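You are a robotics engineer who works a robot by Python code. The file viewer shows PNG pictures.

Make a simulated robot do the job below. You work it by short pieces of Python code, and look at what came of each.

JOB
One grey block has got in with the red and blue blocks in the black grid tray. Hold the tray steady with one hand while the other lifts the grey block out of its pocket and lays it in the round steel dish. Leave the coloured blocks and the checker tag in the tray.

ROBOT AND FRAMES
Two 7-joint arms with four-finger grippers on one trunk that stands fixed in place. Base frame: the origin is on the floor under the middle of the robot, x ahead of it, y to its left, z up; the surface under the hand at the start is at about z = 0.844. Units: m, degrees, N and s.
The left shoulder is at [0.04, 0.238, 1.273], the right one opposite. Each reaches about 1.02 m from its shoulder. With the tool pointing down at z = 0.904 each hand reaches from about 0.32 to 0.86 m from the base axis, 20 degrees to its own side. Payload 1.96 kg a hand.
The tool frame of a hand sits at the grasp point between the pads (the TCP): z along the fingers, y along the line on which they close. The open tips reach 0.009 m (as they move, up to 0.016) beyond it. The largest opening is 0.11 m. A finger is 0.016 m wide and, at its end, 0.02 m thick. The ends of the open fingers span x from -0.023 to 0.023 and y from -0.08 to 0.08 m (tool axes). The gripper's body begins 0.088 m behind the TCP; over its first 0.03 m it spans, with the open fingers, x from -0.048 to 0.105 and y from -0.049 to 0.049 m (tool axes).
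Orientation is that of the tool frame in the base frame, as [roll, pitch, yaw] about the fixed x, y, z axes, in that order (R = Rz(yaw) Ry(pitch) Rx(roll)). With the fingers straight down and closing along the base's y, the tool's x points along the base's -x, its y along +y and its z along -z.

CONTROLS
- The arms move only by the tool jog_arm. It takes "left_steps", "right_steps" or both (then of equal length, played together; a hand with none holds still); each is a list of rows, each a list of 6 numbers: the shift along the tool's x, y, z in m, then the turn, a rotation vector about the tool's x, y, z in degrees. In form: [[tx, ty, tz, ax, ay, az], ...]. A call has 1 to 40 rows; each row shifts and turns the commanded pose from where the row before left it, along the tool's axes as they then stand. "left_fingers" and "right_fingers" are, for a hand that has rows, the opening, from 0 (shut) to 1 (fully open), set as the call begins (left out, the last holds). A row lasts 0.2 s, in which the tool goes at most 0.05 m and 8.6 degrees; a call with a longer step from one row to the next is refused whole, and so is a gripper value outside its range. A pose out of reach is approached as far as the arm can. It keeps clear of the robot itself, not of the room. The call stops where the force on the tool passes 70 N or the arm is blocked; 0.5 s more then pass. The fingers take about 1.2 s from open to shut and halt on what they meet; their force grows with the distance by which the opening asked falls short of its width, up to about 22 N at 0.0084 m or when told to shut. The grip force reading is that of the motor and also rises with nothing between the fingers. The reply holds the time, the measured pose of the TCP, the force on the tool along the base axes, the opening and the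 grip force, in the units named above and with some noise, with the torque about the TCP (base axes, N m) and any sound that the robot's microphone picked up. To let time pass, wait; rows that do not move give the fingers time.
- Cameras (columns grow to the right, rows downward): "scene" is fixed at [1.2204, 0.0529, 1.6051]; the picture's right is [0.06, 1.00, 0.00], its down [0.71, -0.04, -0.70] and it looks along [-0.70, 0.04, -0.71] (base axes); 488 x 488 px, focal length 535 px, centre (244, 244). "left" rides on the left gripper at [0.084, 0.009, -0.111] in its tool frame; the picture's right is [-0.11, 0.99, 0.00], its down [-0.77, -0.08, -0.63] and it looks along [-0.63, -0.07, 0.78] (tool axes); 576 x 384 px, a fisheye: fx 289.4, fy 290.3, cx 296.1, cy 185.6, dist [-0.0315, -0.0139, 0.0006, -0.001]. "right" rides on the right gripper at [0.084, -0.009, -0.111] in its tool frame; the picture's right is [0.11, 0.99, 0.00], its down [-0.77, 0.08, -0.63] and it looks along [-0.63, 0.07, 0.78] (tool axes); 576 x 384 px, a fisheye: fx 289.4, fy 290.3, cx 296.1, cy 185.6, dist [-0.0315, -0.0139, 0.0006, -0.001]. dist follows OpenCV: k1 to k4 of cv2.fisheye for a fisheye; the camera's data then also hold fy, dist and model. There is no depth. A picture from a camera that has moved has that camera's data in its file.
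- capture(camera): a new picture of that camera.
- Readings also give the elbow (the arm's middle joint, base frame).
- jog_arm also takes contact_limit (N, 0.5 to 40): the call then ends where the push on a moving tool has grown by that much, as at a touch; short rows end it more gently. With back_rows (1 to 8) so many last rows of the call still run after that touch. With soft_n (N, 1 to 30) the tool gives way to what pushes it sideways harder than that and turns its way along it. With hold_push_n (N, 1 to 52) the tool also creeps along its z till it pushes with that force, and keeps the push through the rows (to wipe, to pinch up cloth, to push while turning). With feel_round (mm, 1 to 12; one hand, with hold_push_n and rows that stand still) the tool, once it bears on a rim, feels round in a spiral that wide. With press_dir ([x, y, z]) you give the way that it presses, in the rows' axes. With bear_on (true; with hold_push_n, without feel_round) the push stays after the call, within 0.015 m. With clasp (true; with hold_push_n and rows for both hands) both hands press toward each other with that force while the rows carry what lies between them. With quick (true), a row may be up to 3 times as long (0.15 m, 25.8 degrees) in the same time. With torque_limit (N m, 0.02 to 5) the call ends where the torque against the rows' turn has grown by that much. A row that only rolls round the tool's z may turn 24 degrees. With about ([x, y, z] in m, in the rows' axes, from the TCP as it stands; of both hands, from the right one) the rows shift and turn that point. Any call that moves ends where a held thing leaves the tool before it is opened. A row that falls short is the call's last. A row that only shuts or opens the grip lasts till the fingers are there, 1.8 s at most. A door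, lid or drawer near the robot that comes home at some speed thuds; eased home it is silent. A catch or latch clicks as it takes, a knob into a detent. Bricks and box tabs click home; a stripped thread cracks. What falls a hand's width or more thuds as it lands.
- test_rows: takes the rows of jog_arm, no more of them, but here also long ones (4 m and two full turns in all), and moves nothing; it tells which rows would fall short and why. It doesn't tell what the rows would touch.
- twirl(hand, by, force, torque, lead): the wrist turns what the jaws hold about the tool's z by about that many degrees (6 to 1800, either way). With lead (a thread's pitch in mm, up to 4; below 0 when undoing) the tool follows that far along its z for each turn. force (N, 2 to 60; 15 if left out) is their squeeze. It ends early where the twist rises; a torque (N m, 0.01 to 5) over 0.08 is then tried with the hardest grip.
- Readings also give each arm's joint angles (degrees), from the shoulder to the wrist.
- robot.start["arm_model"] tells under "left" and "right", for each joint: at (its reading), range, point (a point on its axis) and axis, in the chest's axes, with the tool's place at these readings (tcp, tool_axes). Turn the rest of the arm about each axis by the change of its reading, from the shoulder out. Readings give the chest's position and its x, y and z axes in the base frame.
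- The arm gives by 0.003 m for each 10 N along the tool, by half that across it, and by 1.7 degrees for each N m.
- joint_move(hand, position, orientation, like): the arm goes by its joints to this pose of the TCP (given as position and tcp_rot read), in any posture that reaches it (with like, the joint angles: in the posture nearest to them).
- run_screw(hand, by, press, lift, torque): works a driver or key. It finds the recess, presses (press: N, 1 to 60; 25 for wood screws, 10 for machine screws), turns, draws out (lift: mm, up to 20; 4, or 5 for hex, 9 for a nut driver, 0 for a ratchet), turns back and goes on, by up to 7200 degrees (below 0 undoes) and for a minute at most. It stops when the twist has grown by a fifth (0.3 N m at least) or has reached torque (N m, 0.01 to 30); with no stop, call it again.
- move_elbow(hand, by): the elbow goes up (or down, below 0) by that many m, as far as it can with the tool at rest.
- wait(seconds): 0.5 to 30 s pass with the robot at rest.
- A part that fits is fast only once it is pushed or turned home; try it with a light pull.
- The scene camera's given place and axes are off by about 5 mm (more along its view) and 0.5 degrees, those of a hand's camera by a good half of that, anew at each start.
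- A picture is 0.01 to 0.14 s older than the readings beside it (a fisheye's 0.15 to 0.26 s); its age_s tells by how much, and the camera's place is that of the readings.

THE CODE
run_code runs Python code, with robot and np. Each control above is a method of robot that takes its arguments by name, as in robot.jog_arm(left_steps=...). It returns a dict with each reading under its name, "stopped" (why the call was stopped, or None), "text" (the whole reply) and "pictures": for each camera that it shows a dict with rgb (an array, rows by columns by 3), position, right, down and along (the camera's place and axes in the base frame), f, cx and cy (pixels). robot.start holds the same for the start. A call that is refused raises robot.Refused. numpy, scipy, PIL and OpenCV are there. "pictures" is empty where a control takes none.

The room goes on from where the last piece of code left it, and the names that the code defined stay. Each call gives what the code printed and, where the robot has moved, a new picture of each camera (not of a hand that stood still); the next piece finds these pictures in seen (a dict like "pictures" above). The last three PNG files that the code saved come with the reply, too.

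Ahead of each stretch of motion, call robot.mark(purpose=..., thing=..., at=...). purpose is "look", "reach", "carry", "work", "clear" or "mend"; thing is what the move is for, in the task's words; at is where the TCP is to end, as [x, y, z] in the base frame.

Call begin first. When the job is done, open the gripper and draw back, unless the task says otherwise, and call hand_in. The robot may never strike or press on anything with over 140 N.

Request:
begin()

```text
The code runs in /workdir/runs/start0.
clock: 0.0
left_position: [0.4513, 0.2736, 1.1579]
left_tcp_rot: [-179.8, -0.1, -169.4]
left_contact_force: [0.4, -0.5, 0.6]
left_torque: [-0.01, 0.0, -0.04]
left_grip_width: 0.11
left_grip_force: 0.0
left_joint angles: [99.9, 55.3, -83.0, 125.4, -118.9, 122.7, -140.3]
left_elbow: [0.3148, 0.5842, 1.3264]
right_position: [0.6557, -0.1885, 1.0979]
right_tcp_rot: [180.0, 0.0, -169.4]
right_contact_force: [0.0, -0.5, 0.0]
right_torque: [0.0, 0.02, -0.02]
right_grip_width: 0.1101
right_grip_force: 0.2
right_joint angles: [87.3, 31.9, -77.5, 87.0, 131.4, -125.9, 88.5]
right_elbow: [0.4337, -0.4429, 1.2633]
chest position: [0.0001, 0.0009, 1.2733]
chest axes: [[1.0, 0.0, 0.0], [0.0, 1.0, 0.0], [0.0, 0.0, 1.0]]
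at 0 s; pictures: scene, right, left
```

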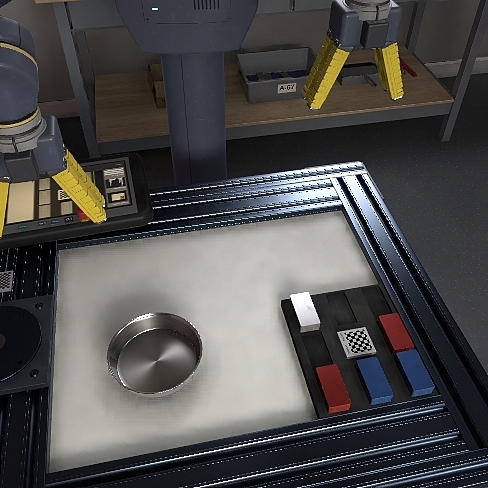

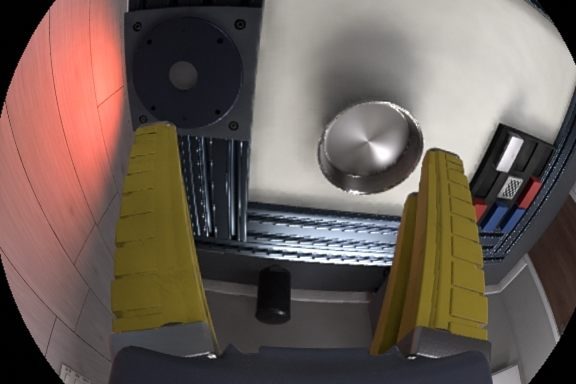

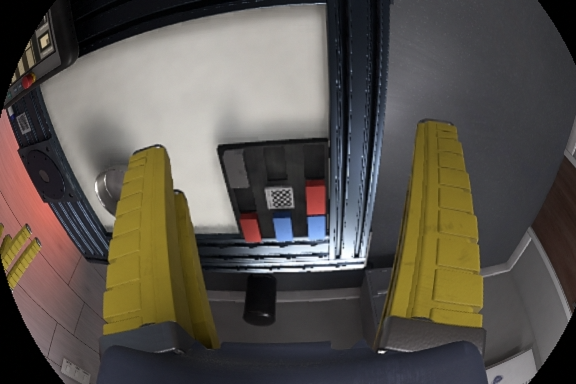

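```python
from PIL import Image
import cv2, json
S=robot.start
print(S.keys())
for k,p in S['pictures'].items():
    print(k,{a:(b if a!='rgb' else b.shape) for a,b in p.items()})
print(S['arm_model'])
def crop(p,box,sc,name):
    im=Image.fromarray(p['rgb']).crop(box)
    im=im.resize((int(im.width*sc),int(im.height*sc)),Image.BICUBIC); im.save(name)
P=S['pictures']
crop(P['scene'],(265,270,455,430),6,'a.png')
crop(P['left'],(205,125,345,255),7,'b.png')
crop(P['right'],(450,110,576,250),7,'c.png')
```

```text
dict_keys(['stopped', 'text', 'clock', 'left_position', 'left_tcp_rot', 'left_contact_force', 'left_torque', 'left_grip_width', 'left_grip_force', 'left_joint angles', 'left_elbow', 'right_position', 'right_tcp_rot', 'right_contact_force', 'right_torque', 'right_grip_width', 'right_grip_force', 'right_joint angles', 'right_elbow', 'chest position', 'chest axes', 'pictures', 'arm_model'])
scene {'position': array([1.2204, 0.0529, 1.6051]), 'right': array([0.0578, 0.9983, 0.    ]), 'down': array([ 0.7118, -0.0412, -0.7012]), 'along': array([-0.7   ,  0.0405, -0.713 ]), 'f': 535.4, 'cx': 244.0, 'cy': 244.0, 'age_s': 0.092, 'rgb': (488, 488, 3)}
right {'position': array([ 0.5742, -0.2125,  1.2072]), 'right': array([-2.853e-01,  9.585e-01,  7.000e-04]), 'down': array([0.744 , 0.221 , 0.6306]), 'along': array([ 0.6042,  0.1803, -0.7762]), 'f': 289.4, 'cx': 296.1, 'cy': 185.6, 'fy': 290.3, 'dist': array([-0.0315, -0.0139,  0.0006, -0.001 ]), 'model': 'fisheye', 'age_s': 0.22, 'rgb': (384, 576, 3)}
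left {'position': array([0.3689, 0.2656, 1.2699]), 'right': array([-0.0815,  0.9967, -0.0012]), 'down': array([0.7748, 0.0642, 0.629 ]), 'along': array([ 0.627 ,  0.0502, -0.7774]), 'f': 289.4, 'cx': 296.1, 'cy': 185.6, 'fy': 290.3, 'dist': array([-0.0315, -0.0139,  0.0006, -0.001 ]), 'model': 'fisheye', 'age_s': 0.215, 'rgb': (384, 576, 3)}
{'left': {'at': [99.89, 55.35, -82.99, 125.4, -118.89, 122.67, -140.3], 'range': [[-66.0, 170.0], [-23.0, 147.0], [-147.0, 147.0], [2.0, 144.0], [-164.0, 164.0], [-164.0, 164.0], [-172.0, 172.0]], 'point': [[0.04, 0.1611, 0.0], [0.04, 0.2383, 0.0], [0.1144, 0.3475, 0.013], [0.3138, 0.5837, 0.0518], [0.3784, 0.4921, 0.0766], [0.4518, 0.2734, 0.113], [0.4517, 0.2733, 0.058]], 'axis': [[0.0, -1.0, 0.0], [-0.1718, 0.0, 0.9851], [-0.5601, -0.8226, -0.0977], [0.2694, -0.0694, -0.9605], [-0.3141, 0.9365, -0.1558], [0.4204, 0.758, 0.4987], [0.0008, 0.0015, 1.0]], 'slides': [False, False, False, False, False, False, False], 'tcp': [0.4516, 0.273, -0.1149], 'tool_axes': [[-0.9827, -0.1854, 0.0011], [-0.1854, 0.9827, -0.0013], [-0.0008, -0.0015, -1.0]]}, 'right': {'at': [87.26, 31.89, -77.46, 87.0, 131.43, -125.89, 88.47], 'range': [[-66.0, 170.0], [-23.0, 147.0], [-147.0, 147.0], [2.0, 144.0], [-164.0, 164.0], [-164.0, 164.0], [-172.0, 172.0]], 'point': [[0.04, -0.1611, 0.0], [0.04, -0.2383, 0.0], [0.1526, -0.3085, -0.0054], [0.4327, -0.4447, -0.0116], [0.5223, -0.3757, 0.0076], [0.6553, -0.1888, 0.052], [0.6553, -0.1888, -0.003]], 'axis': [[0.0, -1.0, 0.0], [-0.0478, 0.0, -0.9989], [0.8481, -0.5283, -0.0406], [-0.068, -0.1844, 0.9805], [0.5693, 0.7999, 0.1899], [0.8557, 0.135, -0.4996], [0.0006, 0.0002, -1.0]], 'slides': [False, False, False, False, False, False, False], 'tcp': [0.6554, -0.1888, -0.1759], 'tool_axes': [[-0.9833, -0.1821, -0.0006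], [-0.1821, 0.9833, 0.0001], [0.0006, 0.0002, -1.0]]}}
at 0 s; pictures: a.png, b.png, c.png
```

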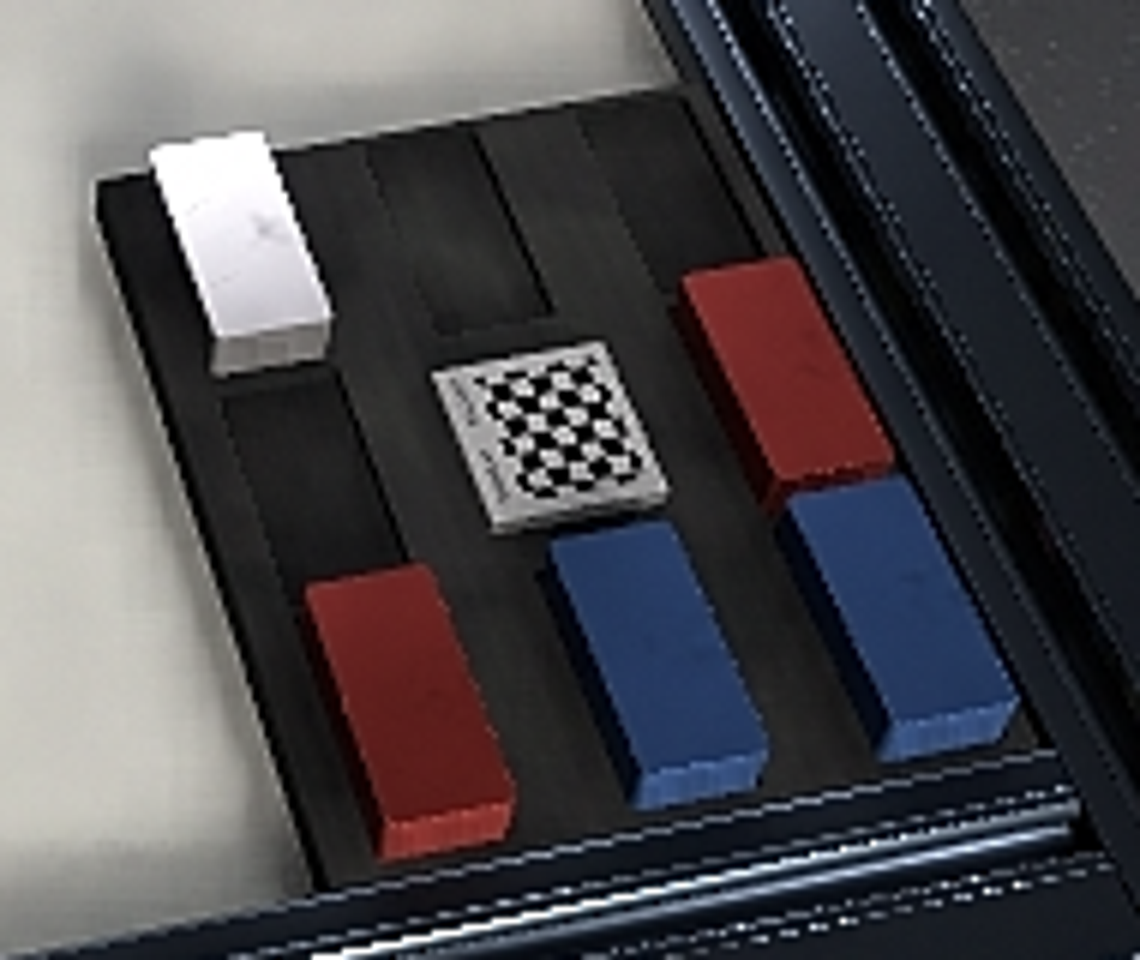

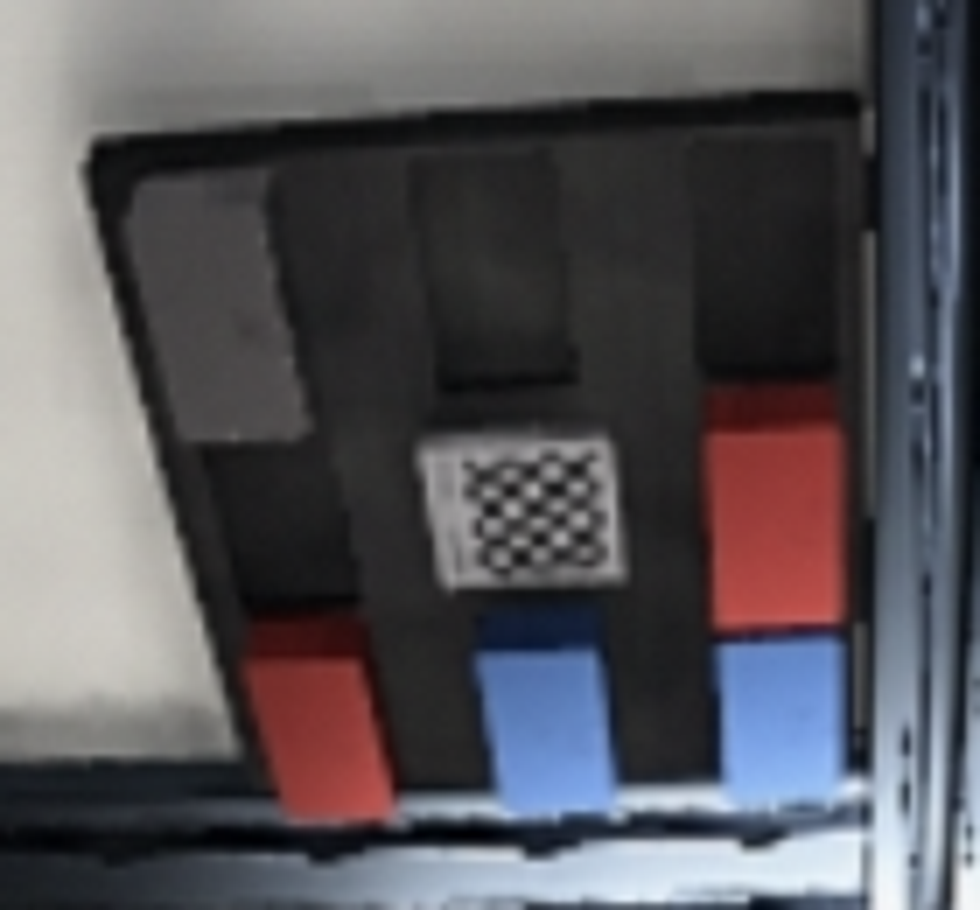

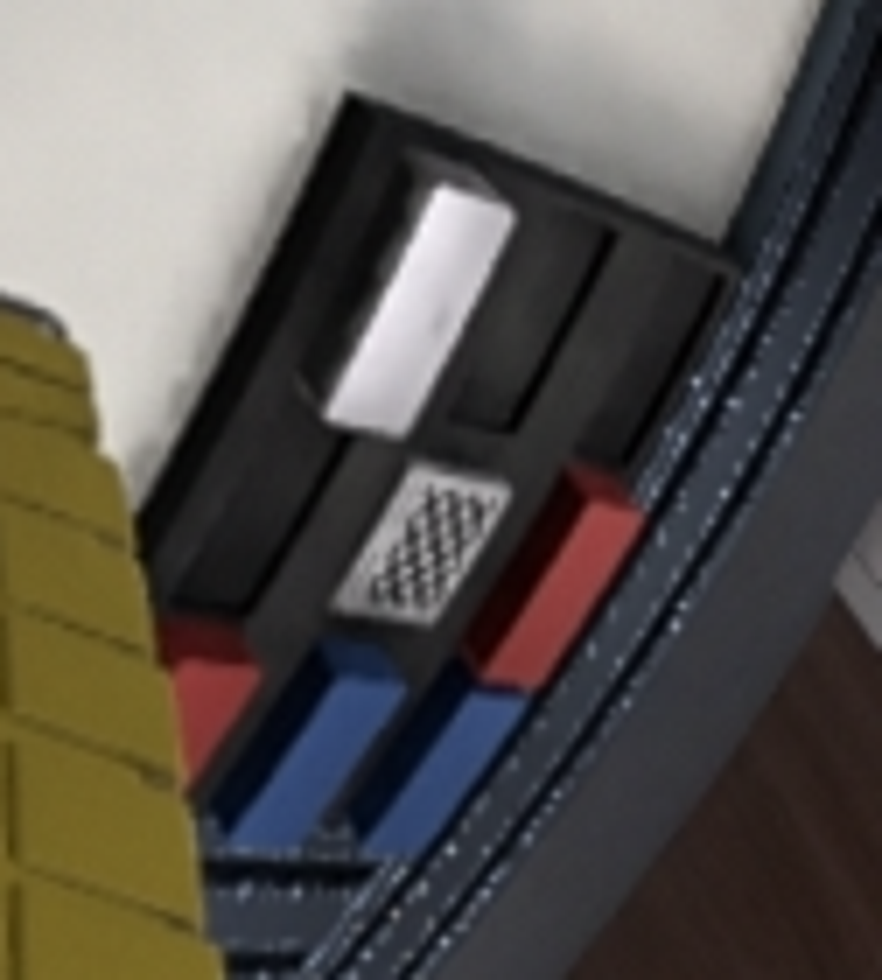

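```python
from scipy.spatial.transform import Rotation as Rot
def ray(p,uv):
    u,v=uv
    if p.get('model')=='fisheye':
        K=np.array([[p['f'],0,p['cx']],[0,p['fy'],p['cy']],[0,0,1.]])
        x,y=cv2.fisheye.undistortPoints(np.array([[[u,v]]],float),K,np.array(p['dist'],float))[0,0]
    else:
        x=(u-p['cx'])/p['f']; y=(v-p['cy'])/p['f']
    d=x*np.array(p['right'])+y*np.array(p['down'])+np.array(p['along'])
    return np.array(p['position']),d/np.linalg.norm(d)
def proj(p,X):
    X=np.atleast_2d(X)-np.array(p['position'])
    c=np.stack([X@p['right'],X@p['down'],X@p['along']],1)
    if p.get('model')=='fisheye':
        r=np.hypot(c[:,0],c[:,1]); th=np.arctan2(r,c[:,2]); k=p['dist']
        td=th*(1+k[0]*th**2+k[1]*th**4+k[2]*th**6+k[3]*th**8)
        s=td/np.maximum(r,1e-9)
        return np.stack([p['cx']+p['f']*c[:,0]*s,p['cy']+p['fy']*c[:,1]*s],1)
    return np.stack([p['cx']+p['f']*c[:,0]/c[:,2],p['cy']+p['f']*c[:,1]/c[:,2]],1)
def tri(obs):
    A=np.zeros((3,3));b=np.zeros(3);R=[]
    for p,uv in obs:
        o,d=ray(p,uv);M=np.eye(3)-np.outer(d,d);A+=M;b+=M@o;R.append((o,M))
    X=np.linalg.solve(A,b)
    return X,[round(float(np.linalg.norm(M@(X-o))),4) for o,M in R]
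def onz(p,uv,z):
    o,d=ray(p,uv);return o+d*(z-o[2])/d[2]
def avg(cam,n=6):
    ps=[robot.capture(camera=cam) for i in range(n)]
    ps=[q['pictures'][cam] for q in ps]
    p=dict(ps[-1]);p['rgb']=np.mean([q['rgb'].astype(float) for q in ps],0).round().astype(np.uint8);return p
def crop(p,box,sc,name,g=1.0):
    a=(255*(p['rgb']/255.)**g).astype(np.uint8)
    im=Image.fromarray(a).crop(box)
    im=im.resize((int(im.width*sc),int(im.height*sc)),Image.BICUBIC); im.save(name)
np.set_printoptions(precision=4,suppress=True)
A0={c:avg(c) for c in ['scene','left','right']}
bs=(265,270,455,430);bl=(205,125,345,255);br=(450,110,576,250)
crop(A0['scene'],bs,6,'a.png',.6)
crop(A0['left'],bl,7,'b.png',.6)
crop(A0['right'],br,7,'c.png',.6)
def un(box,sc,xy,off=0.5): return (box[0]+xy[0]/sc-off,box[1]+xy[1]/sc-off)
s=lambda *xy:(A0['scene'],un(bs,6,xy,0))
l=lambda *xy:(A0['left'],un(bl,7,xy))
r=lambda *xy:(A0['right'],un(br,7,xy))
pts={'g_near_right':[s(150,147),l(126,215),r(443,183)],
'g_near_left':[s(262,131),l(268,205),r(517,211)],
'g_far_right':[s(215,338),l(182,442),r(326,417)],
'g_far_left':[s(332,316),l(310,438),r(401,437)],
'tray_near_right':[s(95,181),l(92,168),r(372,112)],
'tray_near_left':[s(695,84),l(862,115),r(742,268)],
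'tag1':[s(432,372),l(417,442),r(415,462)],
'tag2':[s(603,340),l(612,436),r(514,483)],
'tag3':[s(668,490),l(626,582),r(428,626)],
'tag4':[s(494,525),l(445,588),r(333,607)],
'redL1':[s(682,275),l(708,428),r(595,503)],
'redL2':[s(793,257),l(842,424),r(647,516)],
'redR':[s(427,565),l(364,654),r(264,666)],
'blueM':[s(668,520),l(600,648),r(408,686)],
'blueM2':[s(552,541),l(476,651),r(345,676)],
}
for k,o in pts.items(): print(k,*tri(o),tri(o[:2])[0])
```

```text
g_near_right [0.6315 0.1669 0.8786] [0.0027, 0.0022, 0.0027] [0.6325 0.1659 0.8762]
g_near_left [0.6271 0.2006 0.8774] [0.0022, 0.0017, 0.0022] [0.628  0.1998 0.8754]
g_far_right [0.6994 0.1769 0.8785] [0.003, 0.0024, 0.0031] [0.7011 0.1757 0.8763]
g_far_left [0.6952 0.2098 0.8784] [0.0021, 0.0019, 0.002] [0.6963 0.2092 0.8771]
tray_near_right [0.6295 0.1529 0.86  ] [0.0019, 0.0006, 0.0021] [0.6307 0.1522 0.8587]
tray_near_left [0.602  0.3378 0.8607] [0.0028, 0.002, 0.0032] [0.6033 0.3374 0.8577]
tag1 [0.7051 0.2371 0.8656] [0.0032, 0.003, 0.0033] [0.707  0.2361 0.8634]
tag2 [0.6979 0.2869 0.8656] [0.0027, 0.0025, 0.003] [0.6999 0.2862 0.8644]
tag3 [0.7491 0.2938 0.8664] [0.0018, 0.0019, 0.002] [0.7503 0.2933 0.8652]
tag4 [0.7555 0.2451 0.8662] [0.0031, 0.0027, 0.0036] [0.7577 0.244  0.8644]
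redL1 [0.6855 0.3103 0.878 ] [0.0029, 0.003, 0.0034] [0.6867 0.3097 0.875 ]
redL2 [0.6811 0.3432 0.8777] [0.0026, 0.0025, 0.0032] [0.6825 0.3428 0.8751]
redR [0.7737 0.2228 0.8763] [0.0023, 0.0021, 0.0026] [0.7752 0.2219 0.8748]
blueM [0.7644 0.2882 0.8773] [0.0024, 0.0023, 0.0028] [0.7661 0.2875 0.8756]
blueM2 [0.7683 0.2555 0.8777] [0.0034, 0.0036, 0.0036] [0.7705 0.2545 0.8757]
at 0 s; pictures: a.png, b.png, c.png
```

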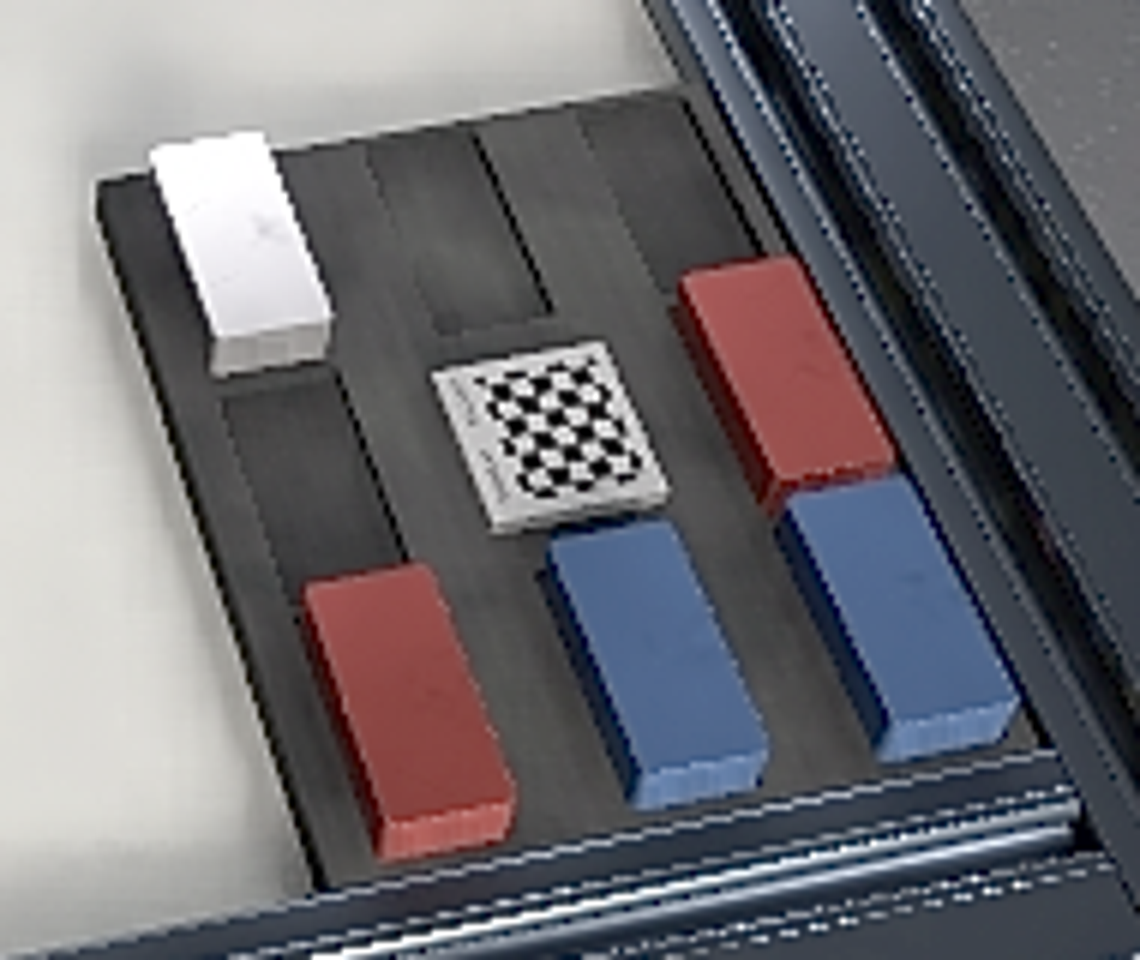

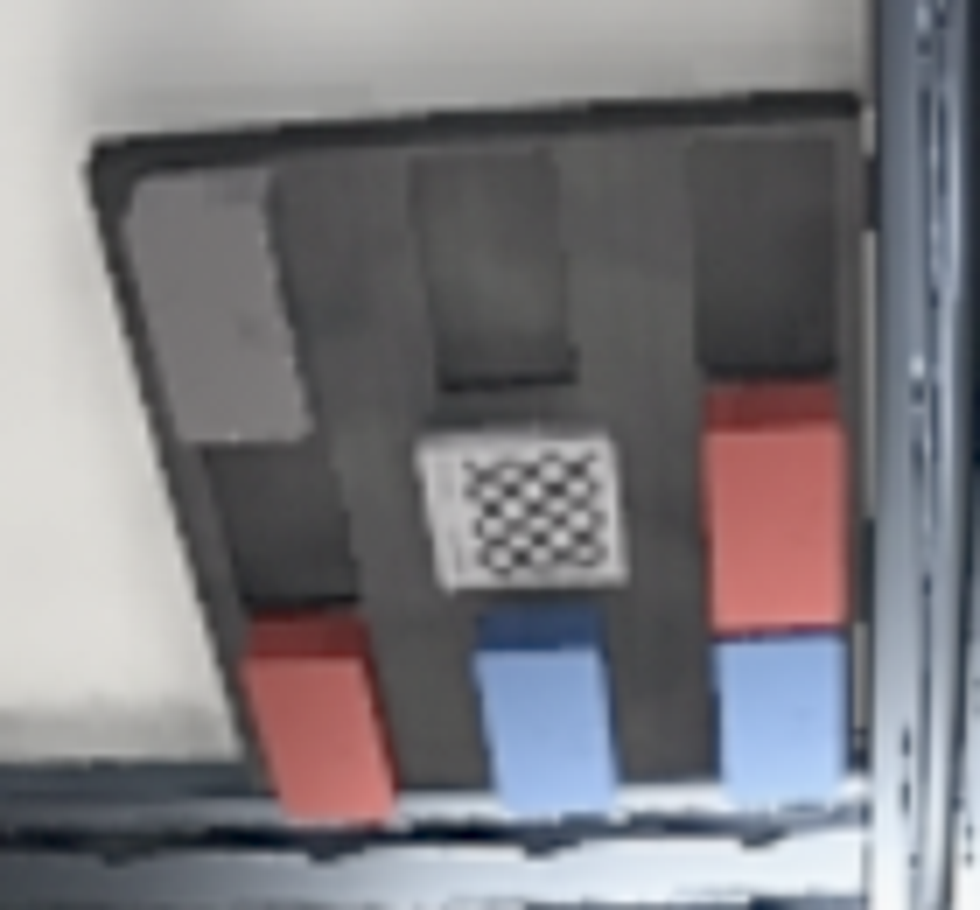

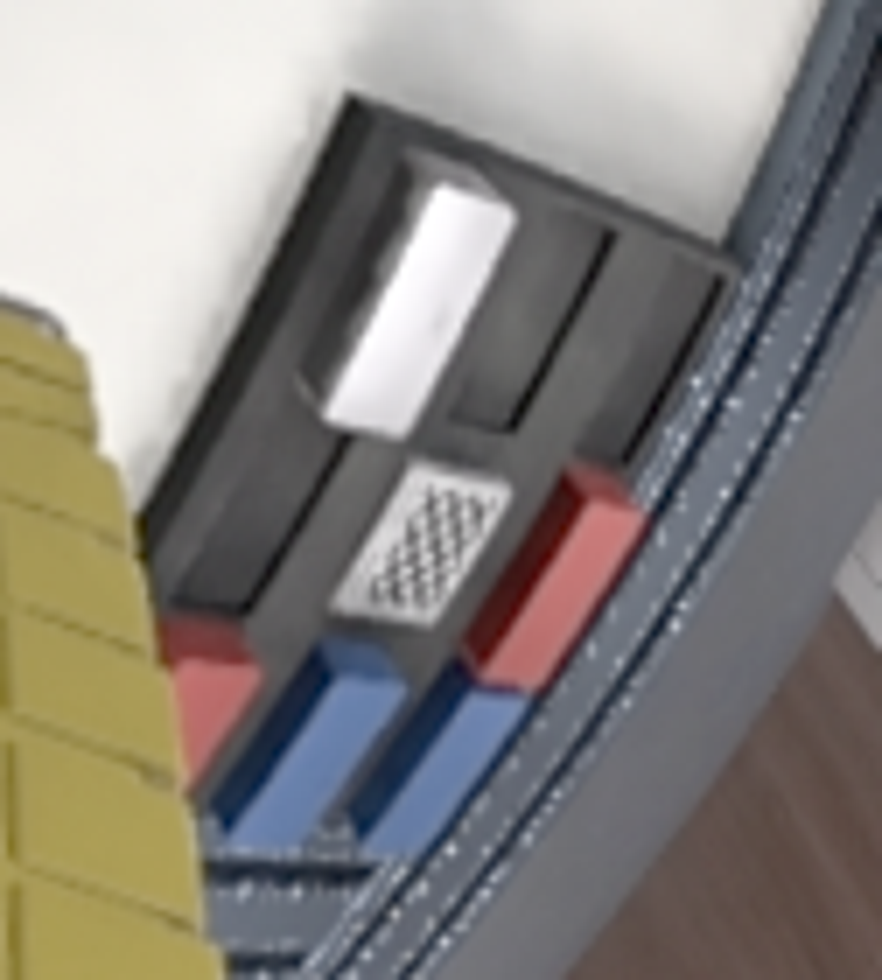

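```python
bs2=(90,295,220,410);br2=(305,85,440,210)
crop(A0['scene'],bs2,8,'a.png',.8)
crop(A0['right'],br2,8,'b.png',.8)
crop(A0['scene'],(0,0,488,488),2.4,'c.png',.6)
```

```text
at 0 s; pictures: a.png, b.png, c.png
```

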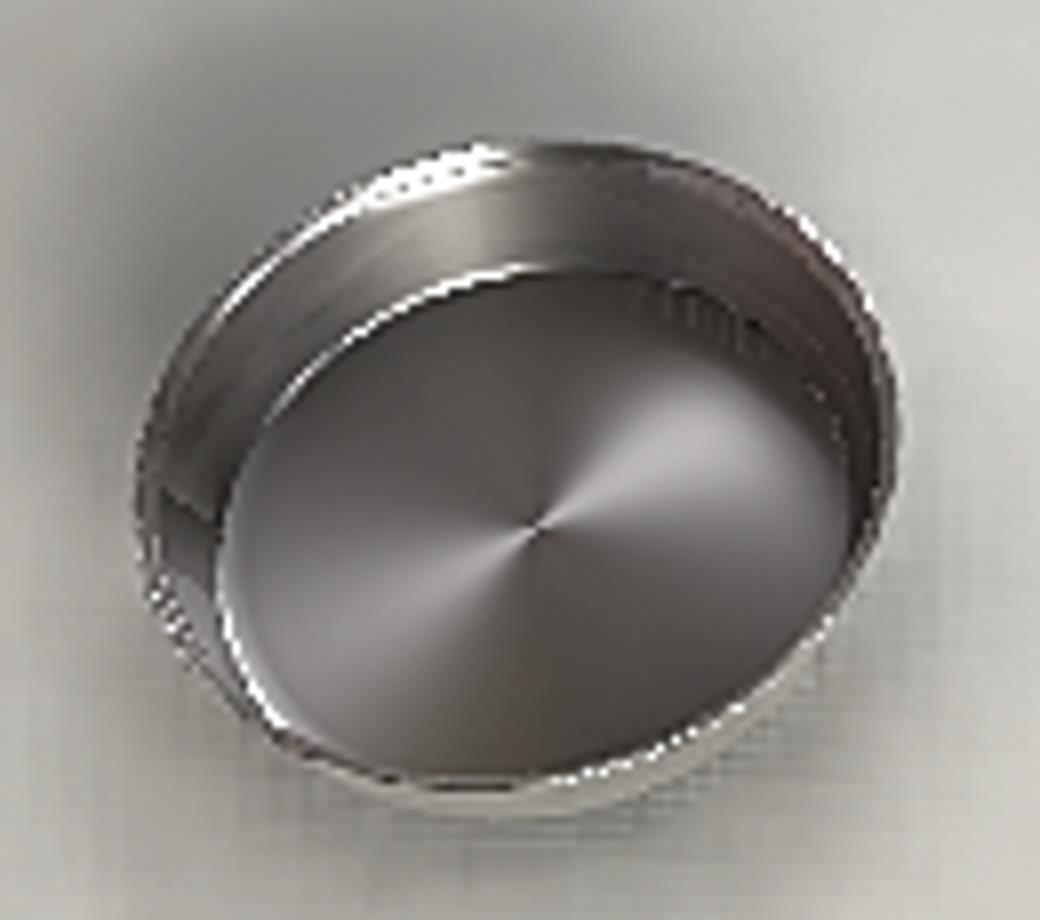

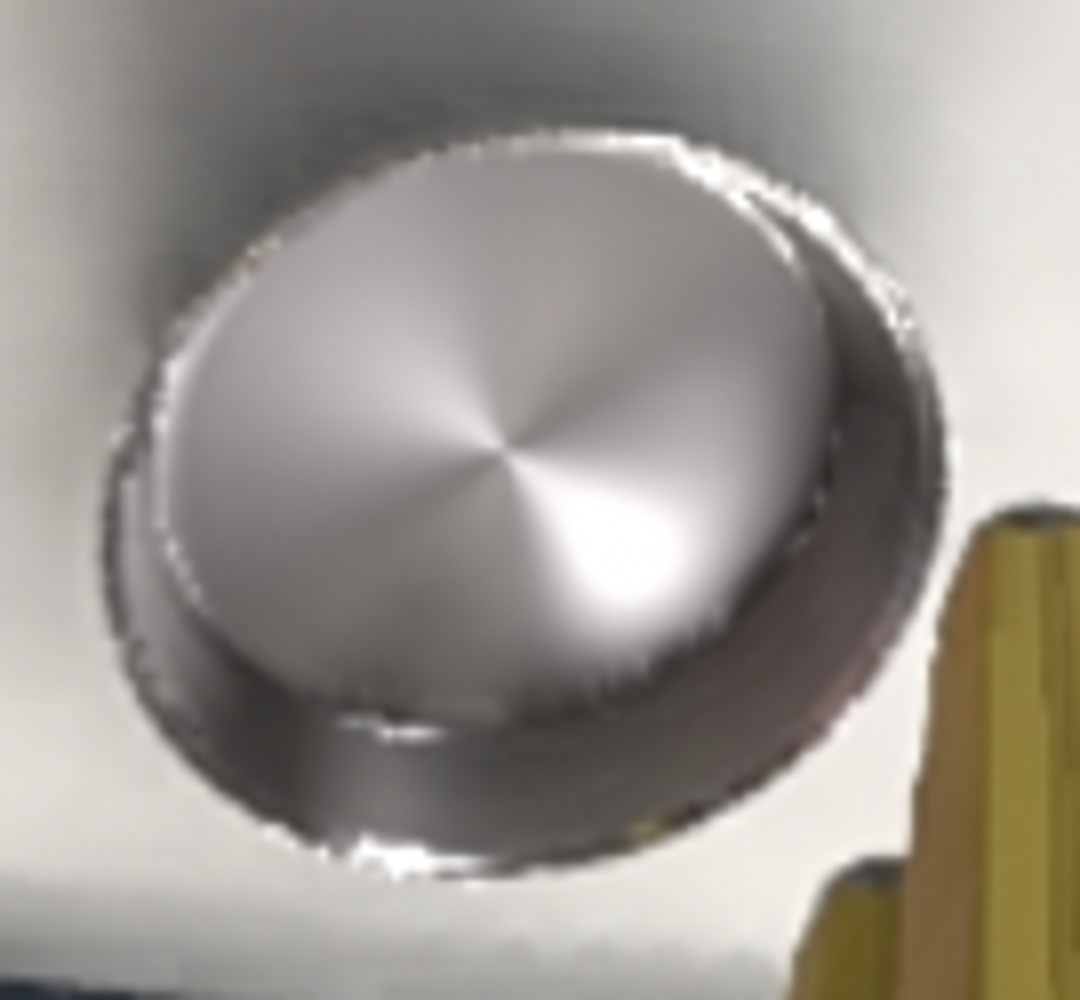

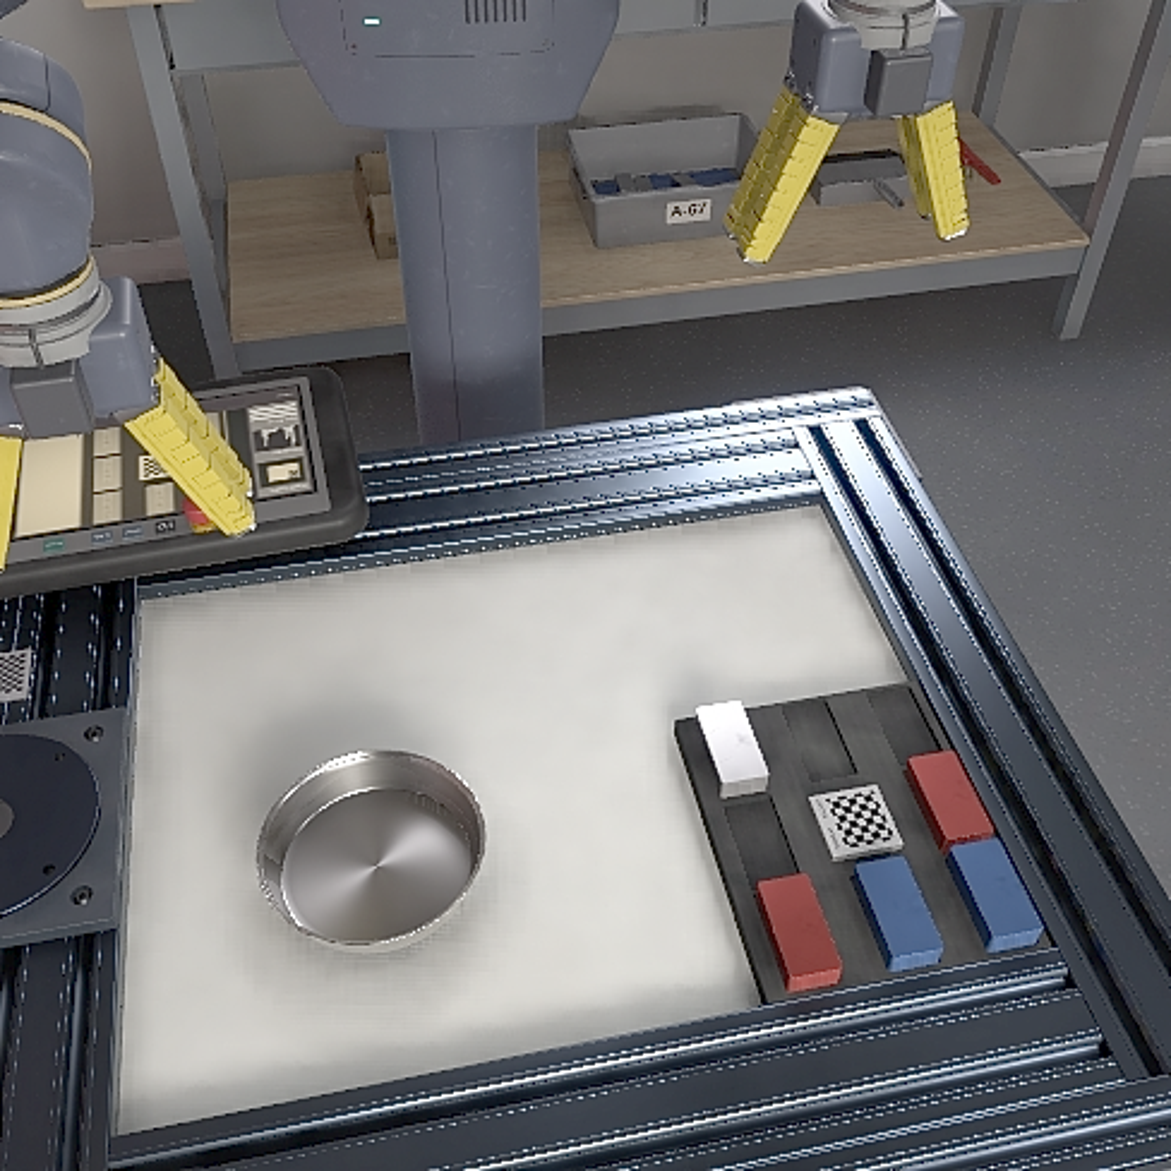

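```python
from scipy.optimize import least_squares
s2=lambda *xy:(A0['scene'],un(bs2,8,xy,0))
r2=lambda *xy:(A0['right'],un(br2,8,xy))
print('dish floor',tri([s2(537,527),r2(508,453)]))
rim=[s2(*q) for q in [(135,490),(200,320),(350,190),(540,138),(720,168),(850,275),(902,420),(850,600),(700,750),(500,818),(300,765),(170,640)]]+[r2(*q) for q in [(100,550),(160,370),(300,220),(560,130),(760,175),(900,310),(950,470),(890,660),(720,810),(460,880),(240,810),(130,670)]]
def res(x):
    return [np.linalg.norm(onz(p,uv,x[2])[:2]-x[:2])-x[3] for p,uv in rim]
f=least_squares(res,[.75,-.06,.88,.08]);print('rim',f.x,np.abs(f.fun).max())
# rail
print('rail near-left inner corner',tri([(A0['scene'],(820/2.4,503/2.4)),(A0['left'],(325,3))]))
def Rm(rpy): return Rot.from_euler('xyz',rpy,degrees=True)
def down(yaw,lean_y=0,lean_x=0):
    # lean_y: body leans toward +v ; lean_x: body leans toward +u
    return Rot.from_euler('z',yaw,degrees=True)*Rot.from_euler('y',lean_x,degrees=True)*Rot.from_euler('x',-lean_y,degrees=True)*Rm([180,0,180])
def rows_from(poses,p0,R0):
    out=[]
    for p,R in poses:
        out.append(list(map(float,R0.inv().apply(p-p0)))+list(map(float,(R0.inv()*R).as_rotvec(degrees=True))))
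        p0,R0=p,R
    return out
cmd={h:(np.array(S[h+'_position']),Rm(S[h+'_tcp_rot'])) for h in ['left','right']}
yaw=8.1
U=np.array([np.cos(np.radians(yaw)),np.sin(np.radians(yaw)),0]);V=np.array([-U[1],U[0],0]);Z=np.array([0,0,1.])
O=np.array([.6295,.1529,.860])
G=np.array([.6633,.1885,.878])
for nm,q in {'midpocket':[(366,148),(475,132),(553,312),(438,335)],'leftpocket':[(575,115),(684,97)]}.items():
    for xy in q:
        X=onz(*s(*xy),.8595)-O;print(nm,round(X@U,4),round(X@V,4))
for lx in [0,-8]:
    t=robot.test_rows(right_steps=rows_from([(G+Z*.08,down(yaw,0,lx)),(G,down(yaw,0,lx)),(G+Z*.06,down(yaw,0,lx)),(np.array([.75,-.07,.94]),down(yaw,0,lx)),(np.array([.75,-.07,.87]),down(yaw,0,lx))],*cmd['right']))
    print(t['text'])
H=O+U*.04+V*.1315
for ly in [20,30]:
    t=robot.test_rows(left_steps=rows_from([(H+Z*.08,down(yaw,ly)),(H+Z*.012,down(yaw,ly))],*cmd['left']))
    print(t)
```

```text
dish floor (array([ 0.7404, -0.058 ,  0.8567]), [0.0022, 0.0022])
rim [ 0.7414 -0.0575  0.8848  0.0753] 0.004725133393907413
rail near-left inner corner (array([0.3826, 0.3081, 0.8441]), [0.0014, 0.0014])
midpocket 0.0056 0.0813
midpocket 0.0062 0.1151
midpocket 0.0736 0.1153
midpocket 0.0748 0.0807
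leftpocket 0.0059 0.1467
leftpocket 0.0057 0.1815
every row is in reach
every row is in reach
{'stopped': None, 'text': 'every row is in reach', 'every row is in reach': '', 'pictures': {}}
{'stopped': None, 'text': 'every row is in reach', 'every row is in reach': '', 'pictures': {}}
at 0 s; pictures: scene
```

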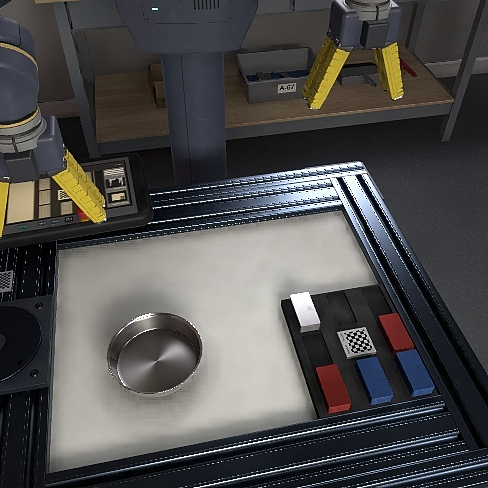

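```python
from scipy.spatial.transform import Slerp
def ease(t): return t*t*(3-2*t)
def bez(P,t):
    P=[np.array(p,float) for p in P]
    while len(P)>1: P=[(1-t)*a+t*b for a,b in zip(P[:-1],P[1:])]
    return P[0]
def plan(h,ctrl,R1,n):
    p0,R0=cmd[h]
    ts=np.linspace(0,1,200);C=np.array([bez([p0]+ctrl,t) for t in ts])
    L=np.r_[0,np.cumsum(np.linalg.norm(np.diff(C,axis=0),axis=1))]
    sl=Slerp([0,1],Rot.concatenate([R0,R1]))
    poses=[]
    for i in range(1,n+1):
        e=ease(i/n);poses.append((np.array([np.interp(e*L[-1],L,C[:,k]) for k in range(3)]),sl(e)))
    return rows_from(poses,p0,R0),poses
RL=down(yaw,25)
Hh=O+U*.040+V*.122+Z*.055
rows,poses=plan('left',[Hh+Z*.10],RL,13)
print(np.linalg.norm(np.array(rows)[:,:3],axis=1).max(),robot.test_rows(left_steps=rows)['text'])
robot.mark(purpose='reach',thing='black grid tray',at=list(map(float,Hh-Z*.032)))
o=robot.jog_arm(left_steps=rows,left_fingers=0.0);cmd['left']=poses[-1]
print(o['text'],Hh)
```

```text
0.028371170520743536 every row is in reach
clock: 3.0
left_position: [0.6529, 0.2799, 1.0138]
left_tcp_rot: [-155.3, 0.0, -171.8]
left_contact_force: [0.1, -0.1, 0.1]
left_torque: [-0.02, 0.0, -0.03]
left_grip_width: 0.0001
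left_grip_force: 18.0
left_joint angles: [76.8, 49.6, -76.7, 87.8, -107.5, 89.9, -163.1]
left_elbow: [0.3464, 0.5563, 1.2062]
right_position: [0.6557, -0.1885, 1.0979]
right_tcp_rot: [180.0, 0.0, -169.4]
right_contact_force: [0.5, -0.2, 0.1]
right_torque: [0.0, 0.0, 0.03]
right_grip_width: 0.1101
right_grip_force: 0.0
right_joint angles: [87.3, 31.9, -77.5, 87.0, 131.4, -125.9, 88.5]
right_elbow: [0.4345, -0.4475, 1.2622]
left joints allow a turn about the tool's z of: [10.0, -360.0]
chest position: [0.0001, 0.0009, 1.2733]
chest axes: [[1.0, 0.0, 0.0], [0.0, 1.0, 0.0], [0.0, 0.0, 1.0]] [0.6519 0.2793 0.915 ]
at 3 s; pictures: scene, left
```

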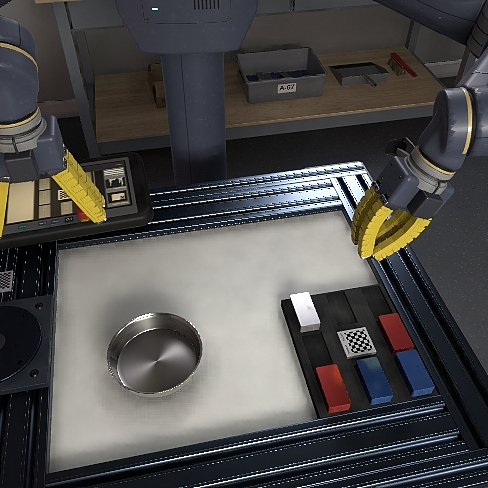

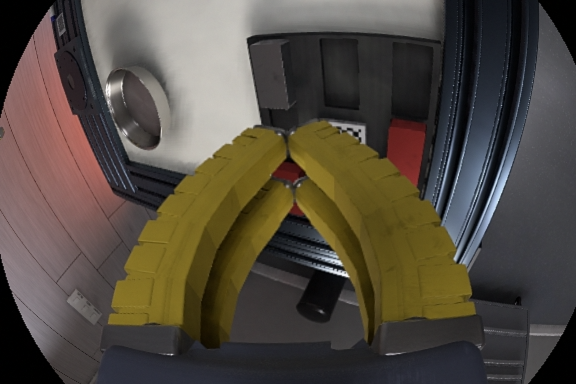

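```python
A1={c:avg(c) for c in ['scene','left']}
bl3=(235,20,455,160)
crop(A1['left'],bl3,5.5,'a.png',.6)
bs3=(335,110,488,290)
crop(A1['scene'],bs3,6,'b.png',.8)
bl4=(95,55,185,160)
crop(A1['left'],bl4,8,'c.png',.8)
```

```text
at 3 s; pictures: a.png, b.png, c.png
```

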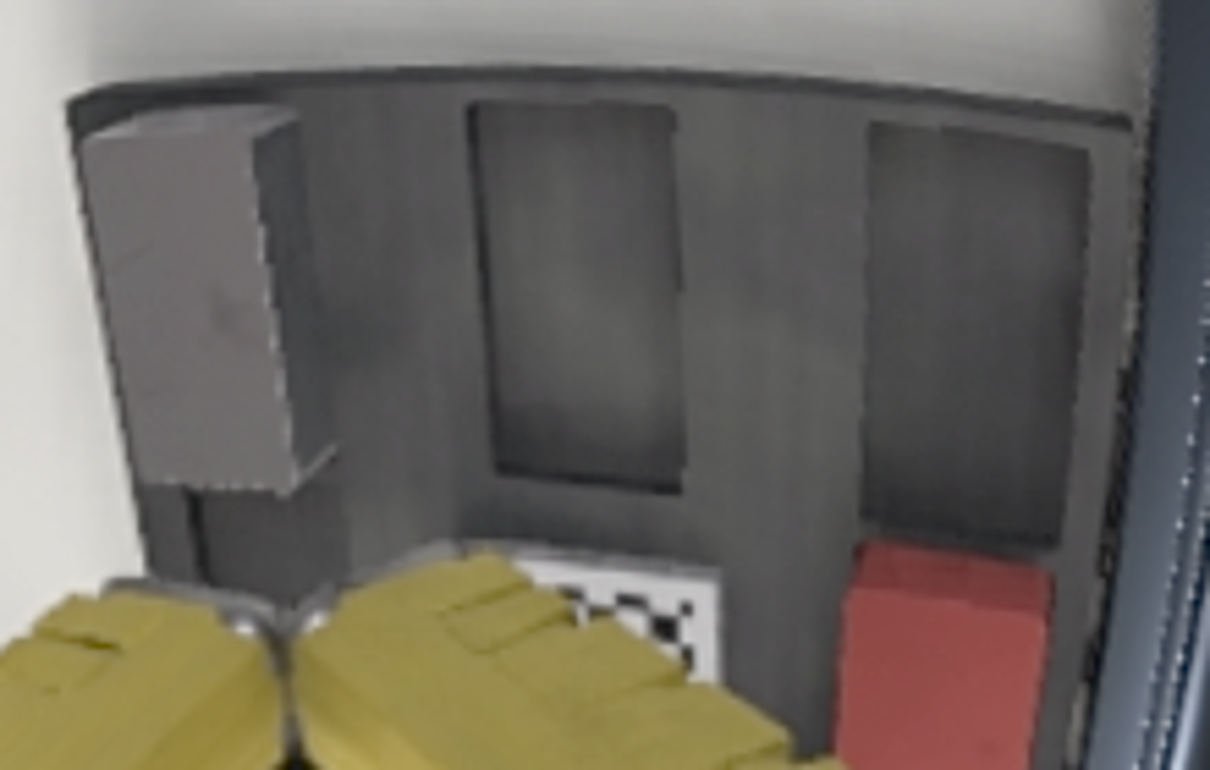

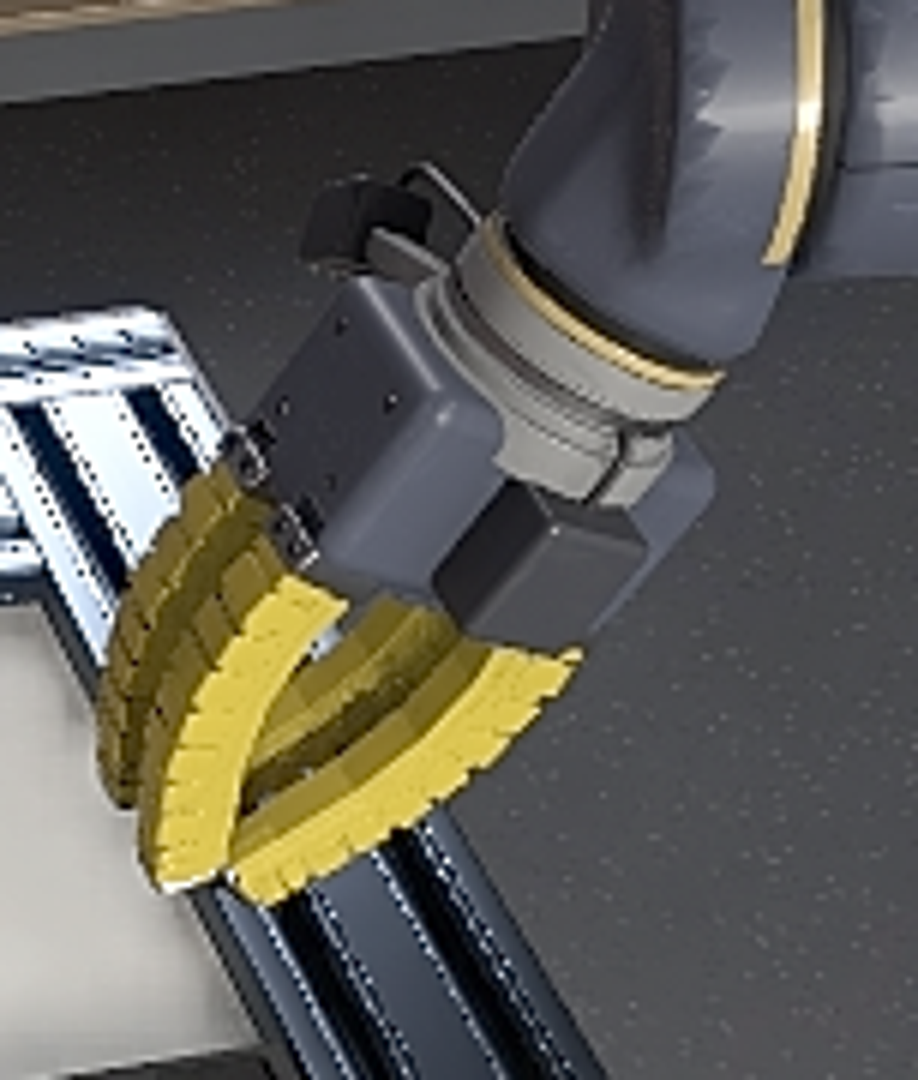

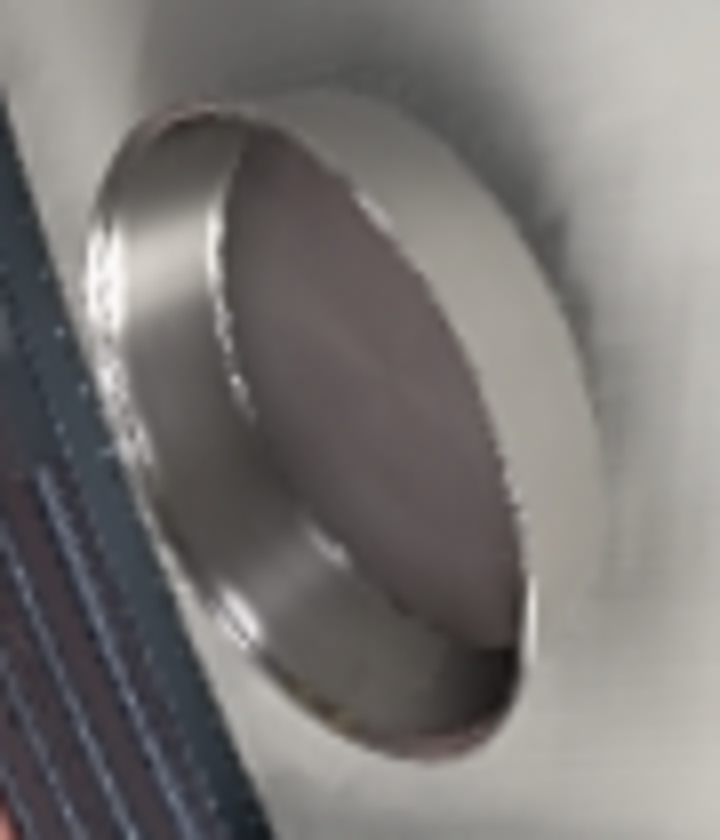

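```python
l3=lambda *xy:(A1['left'],un(bl3,5.5,xy))
l4=lambda *xy:(A1['left'],un(bl4,8,xy))
for c in A0: A0[c]['name']=c
for c in A1: A1[c]['name']=c
pts['g_near_right']+=[l3(82,143)]
pts['g_near_left']+=[l3(252,137)]
pts['g_far_right']+=[l3(133,483)]
pts['g_far_left']+=[l3(292,492)]
pts['redL1']+=[l3(846,588)]
pts['redL2']+=[l3(1049,609)]
pts['tag2']+=[l3(722,577)]
pts['mp1']=[s(366,148),l(410,156),l3(466,99)]
pts['mp2']=[s(475,131),l(553,150),l3(677,103),r(620,232)]
pts['mp3']=[s(555,313),l(579,386),l3(685,496),r(516,436)]
pts['mp4']=[s(438,335),l(440,392),l3(492,476)]
pts['lp1']=[s(575,114),l(690,143),l3(868,120)]
pts['lp2']=[s(686,96),l(836,140),l3(1091,150),r(727,276)]
pts['dish']=[s2(537,527),r2(508,453),l4(385,375)]
def corr(p,e):
    q=dict(p);B=np.stack([p['right'],p['down'],p['along']],1)
    q['position']=p['position']+B@e[:3]
    B2=B@Rot.from_rotvec(e[3:]).as_matrix()
    q['right'],q['down'],q['along']=B2.T
    return q
cams=['scene','left','right']
def BA(pts):
    ks=list(pts);X0=np.array([tri(pts[k])[0] for k in ks])
    sig=np.r_[[.004,.004,.007],[np.radians(.4)]*3,([.0025]*3+[np.radians(.25)]*3)*2]
    def res(x):
        E=dict(zip(cams,x[:18].reshape(3,6)));X=x[18:].reshape(-1,3);out=[x[:18]/sig];cache={}
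        for k,Xi in zip(ks,X):
            for p,uv in pts[k]:
                if id(p) not in cache: cache[id(p)]=corr(p,E[p['name']])
                out.append((proj(cache[id(p)],Xi)[0]-uv)/.6)
        return np.concatenate(out)
    f=least_squares(res,np.r_[np.zeros(18),X0.ravel()],loss='soft_l1',f_scale=2,x_scale=.003)
    print('rms px',np.sqrt(np.mean(f.fun[18:]**2))*.6)
    return dict(zip(cams,f.x[:18].reshape(3,6))),dict(zip(ks,f.x[18:].reshape(-1,3)))
E,X=BA(pts)
for c in E: print(c,E[c][:3],np.degrees(E[c][3:]))
for k in X: print(k,X[k],np.round([(X[k]-O)@U,(X[k]-O)@V],4))
```

```text
rms px 0.3012778801087734
scene [-0.0001  0.      0.001 ] [ 0.0241  0.1102 -0.0545]
left [ 0.0032 -0.0009 -0.001 ] [-0.0719  0.2149 -0.0105]
right [-0.0011  0.0005  0.0011] [-0.0353 -0.1398 -0.1276]
g_near_right [0.6329 0.1696 0.8759] [0.0057 0.0161]
g_near_left [0.6286 0.2032 0.8751] [0.0062 0.0499]
g_far_right [0.7007 0.179  0.8767] [0.0742 0.0158]
g_far_left [0.6959 0.2124 0.8763] [0.0741 0.0495]
tray_near_right [0.63   0.1552 0.8574] [0.0009 0.0022]
tray_near_left [0.6022 0.3411 0.8578] [-0.0005  0.1902]
tag1 [0.706  0.2398 0.8631] [0.088  0.0753]
tag2 [0.6986 0.2901 0.8631] [0.0877 0.1261]
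tag3 [0.7497 0.2967 0.8645] [0.1392 0.1254]
tag4 [0.7566 0.2478 0.8639] [0.1392 0.076 ]
redL1 [0.6866 0.313  0.876 ] [0.0791 0.1505]
redL2 [0.6808 0.3466 0.8746] [0.0781 0.1846]
redR [0.7747 0.2253 0.8743] [0.1539 0.0512]
blueM [0.7652 0.2911 0.8752] [0.1539 0.1177]
blueM2 [0.7695 0.2585 0.8754] [0.1535 0.0848]
mp1 [0.6218 0.2351 0.8589] [0.004  0.0825]
mp2 [0.6169 0.2701 0.8585] [0.004  0.1178]
mp3 [0.6863 0.2804 0.8598] [0.0742 0.1183]
mp4 [0.6919 0.2449 0.8599] [0.0747 0.0823]
lp1 [0.6124 0.3012 0.8586] [0.0039 0.1492]
lp2 [0.6075 0.3362 0.8587] [0.0041 0.1846]
dish [ 0.7409 -0.0581  0.857 ] [ 0.0806 -0.2246]
at 3 s; pictures: none, as the robot has not moved
```

```python
Hh=O+U*.040+V*.127;Hh[2]=.884
rows,poses=plan('left',[Hh],RL,7)
robot.mark(purpose='reach',thing='black grid tray',at=[float(Hh[0]),float(Hh[1]),.875])
o=robot.jog_arm(left_steps=rows);cmd['left']=poses[-1]
print(o['left_position'],o['left_contact_force'],o['stopped'])
if o['stopped'] is None and abs(o['left_contact_force'][2])<8:
    robot.mark(purpose='work',thing='black grid tray',at=[float(Hh[0]),float(Hh[1]),.874])
    o=robot.jog_arm(left_steps=[[0]*6]*6,hold_push_n=16,press_dir=list(map(float,RL.inv().apply(-Z))),bear_on=True)
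    print(o['text'])
```

```text
[0.6539, 0.285, 0.8834] [0.8, 0.6, 0.2] None
clock: 6.1
left_position: [0.6531, 0.2848, 0.8757]
left_tcp_rot: [-155.6, 0.1, -171.8]
left_contact_force: [-4.4, -0.7, 15.8]
left_mean force: [-2.77, -0.04, 10.64]
left_still pressing with: 16
left_torque: [0.18, 0.11, 0.01]
left_grip_width: 0.0001
left_grip_force: 19.0
left_joint angles: [65.3, 46.8, -77.7, 80.9, -107.8, 77.7, -165.8]
left_elbow: [0.3382, 0.5392, 1.1429]
right_position: [0.6543, -0.1893, 1.0969]
right_tcp_rot: [180.0, 0.1, -169.4]
right_contact_force: [-0.4, -0.2, -0.3]
right_mean force: [-0.06, 0.33, 0.04]
right_torque: [-0.02, 0.04, 0.01]
right_grip_width: 0.1101
right_grip_force: 0.0
right_joint angles: [87.3, 31.9, -77.5, 87.0, 131.4, -125.9, 88.5]
right_elbow: [0.4345, -0.4475, 1.2622]
left joints allow a turn about the tool's z of: [0.0, -360.0]
chest position: [-0.0007, -0.0012, 1.2732]
chest axes: [[1.0, 0.0, 0.0006], [0.0, 1.0, 0.0002], [-0.0006, -0.0002, 1.0]]
at 6 s; pictures: scene, left
```

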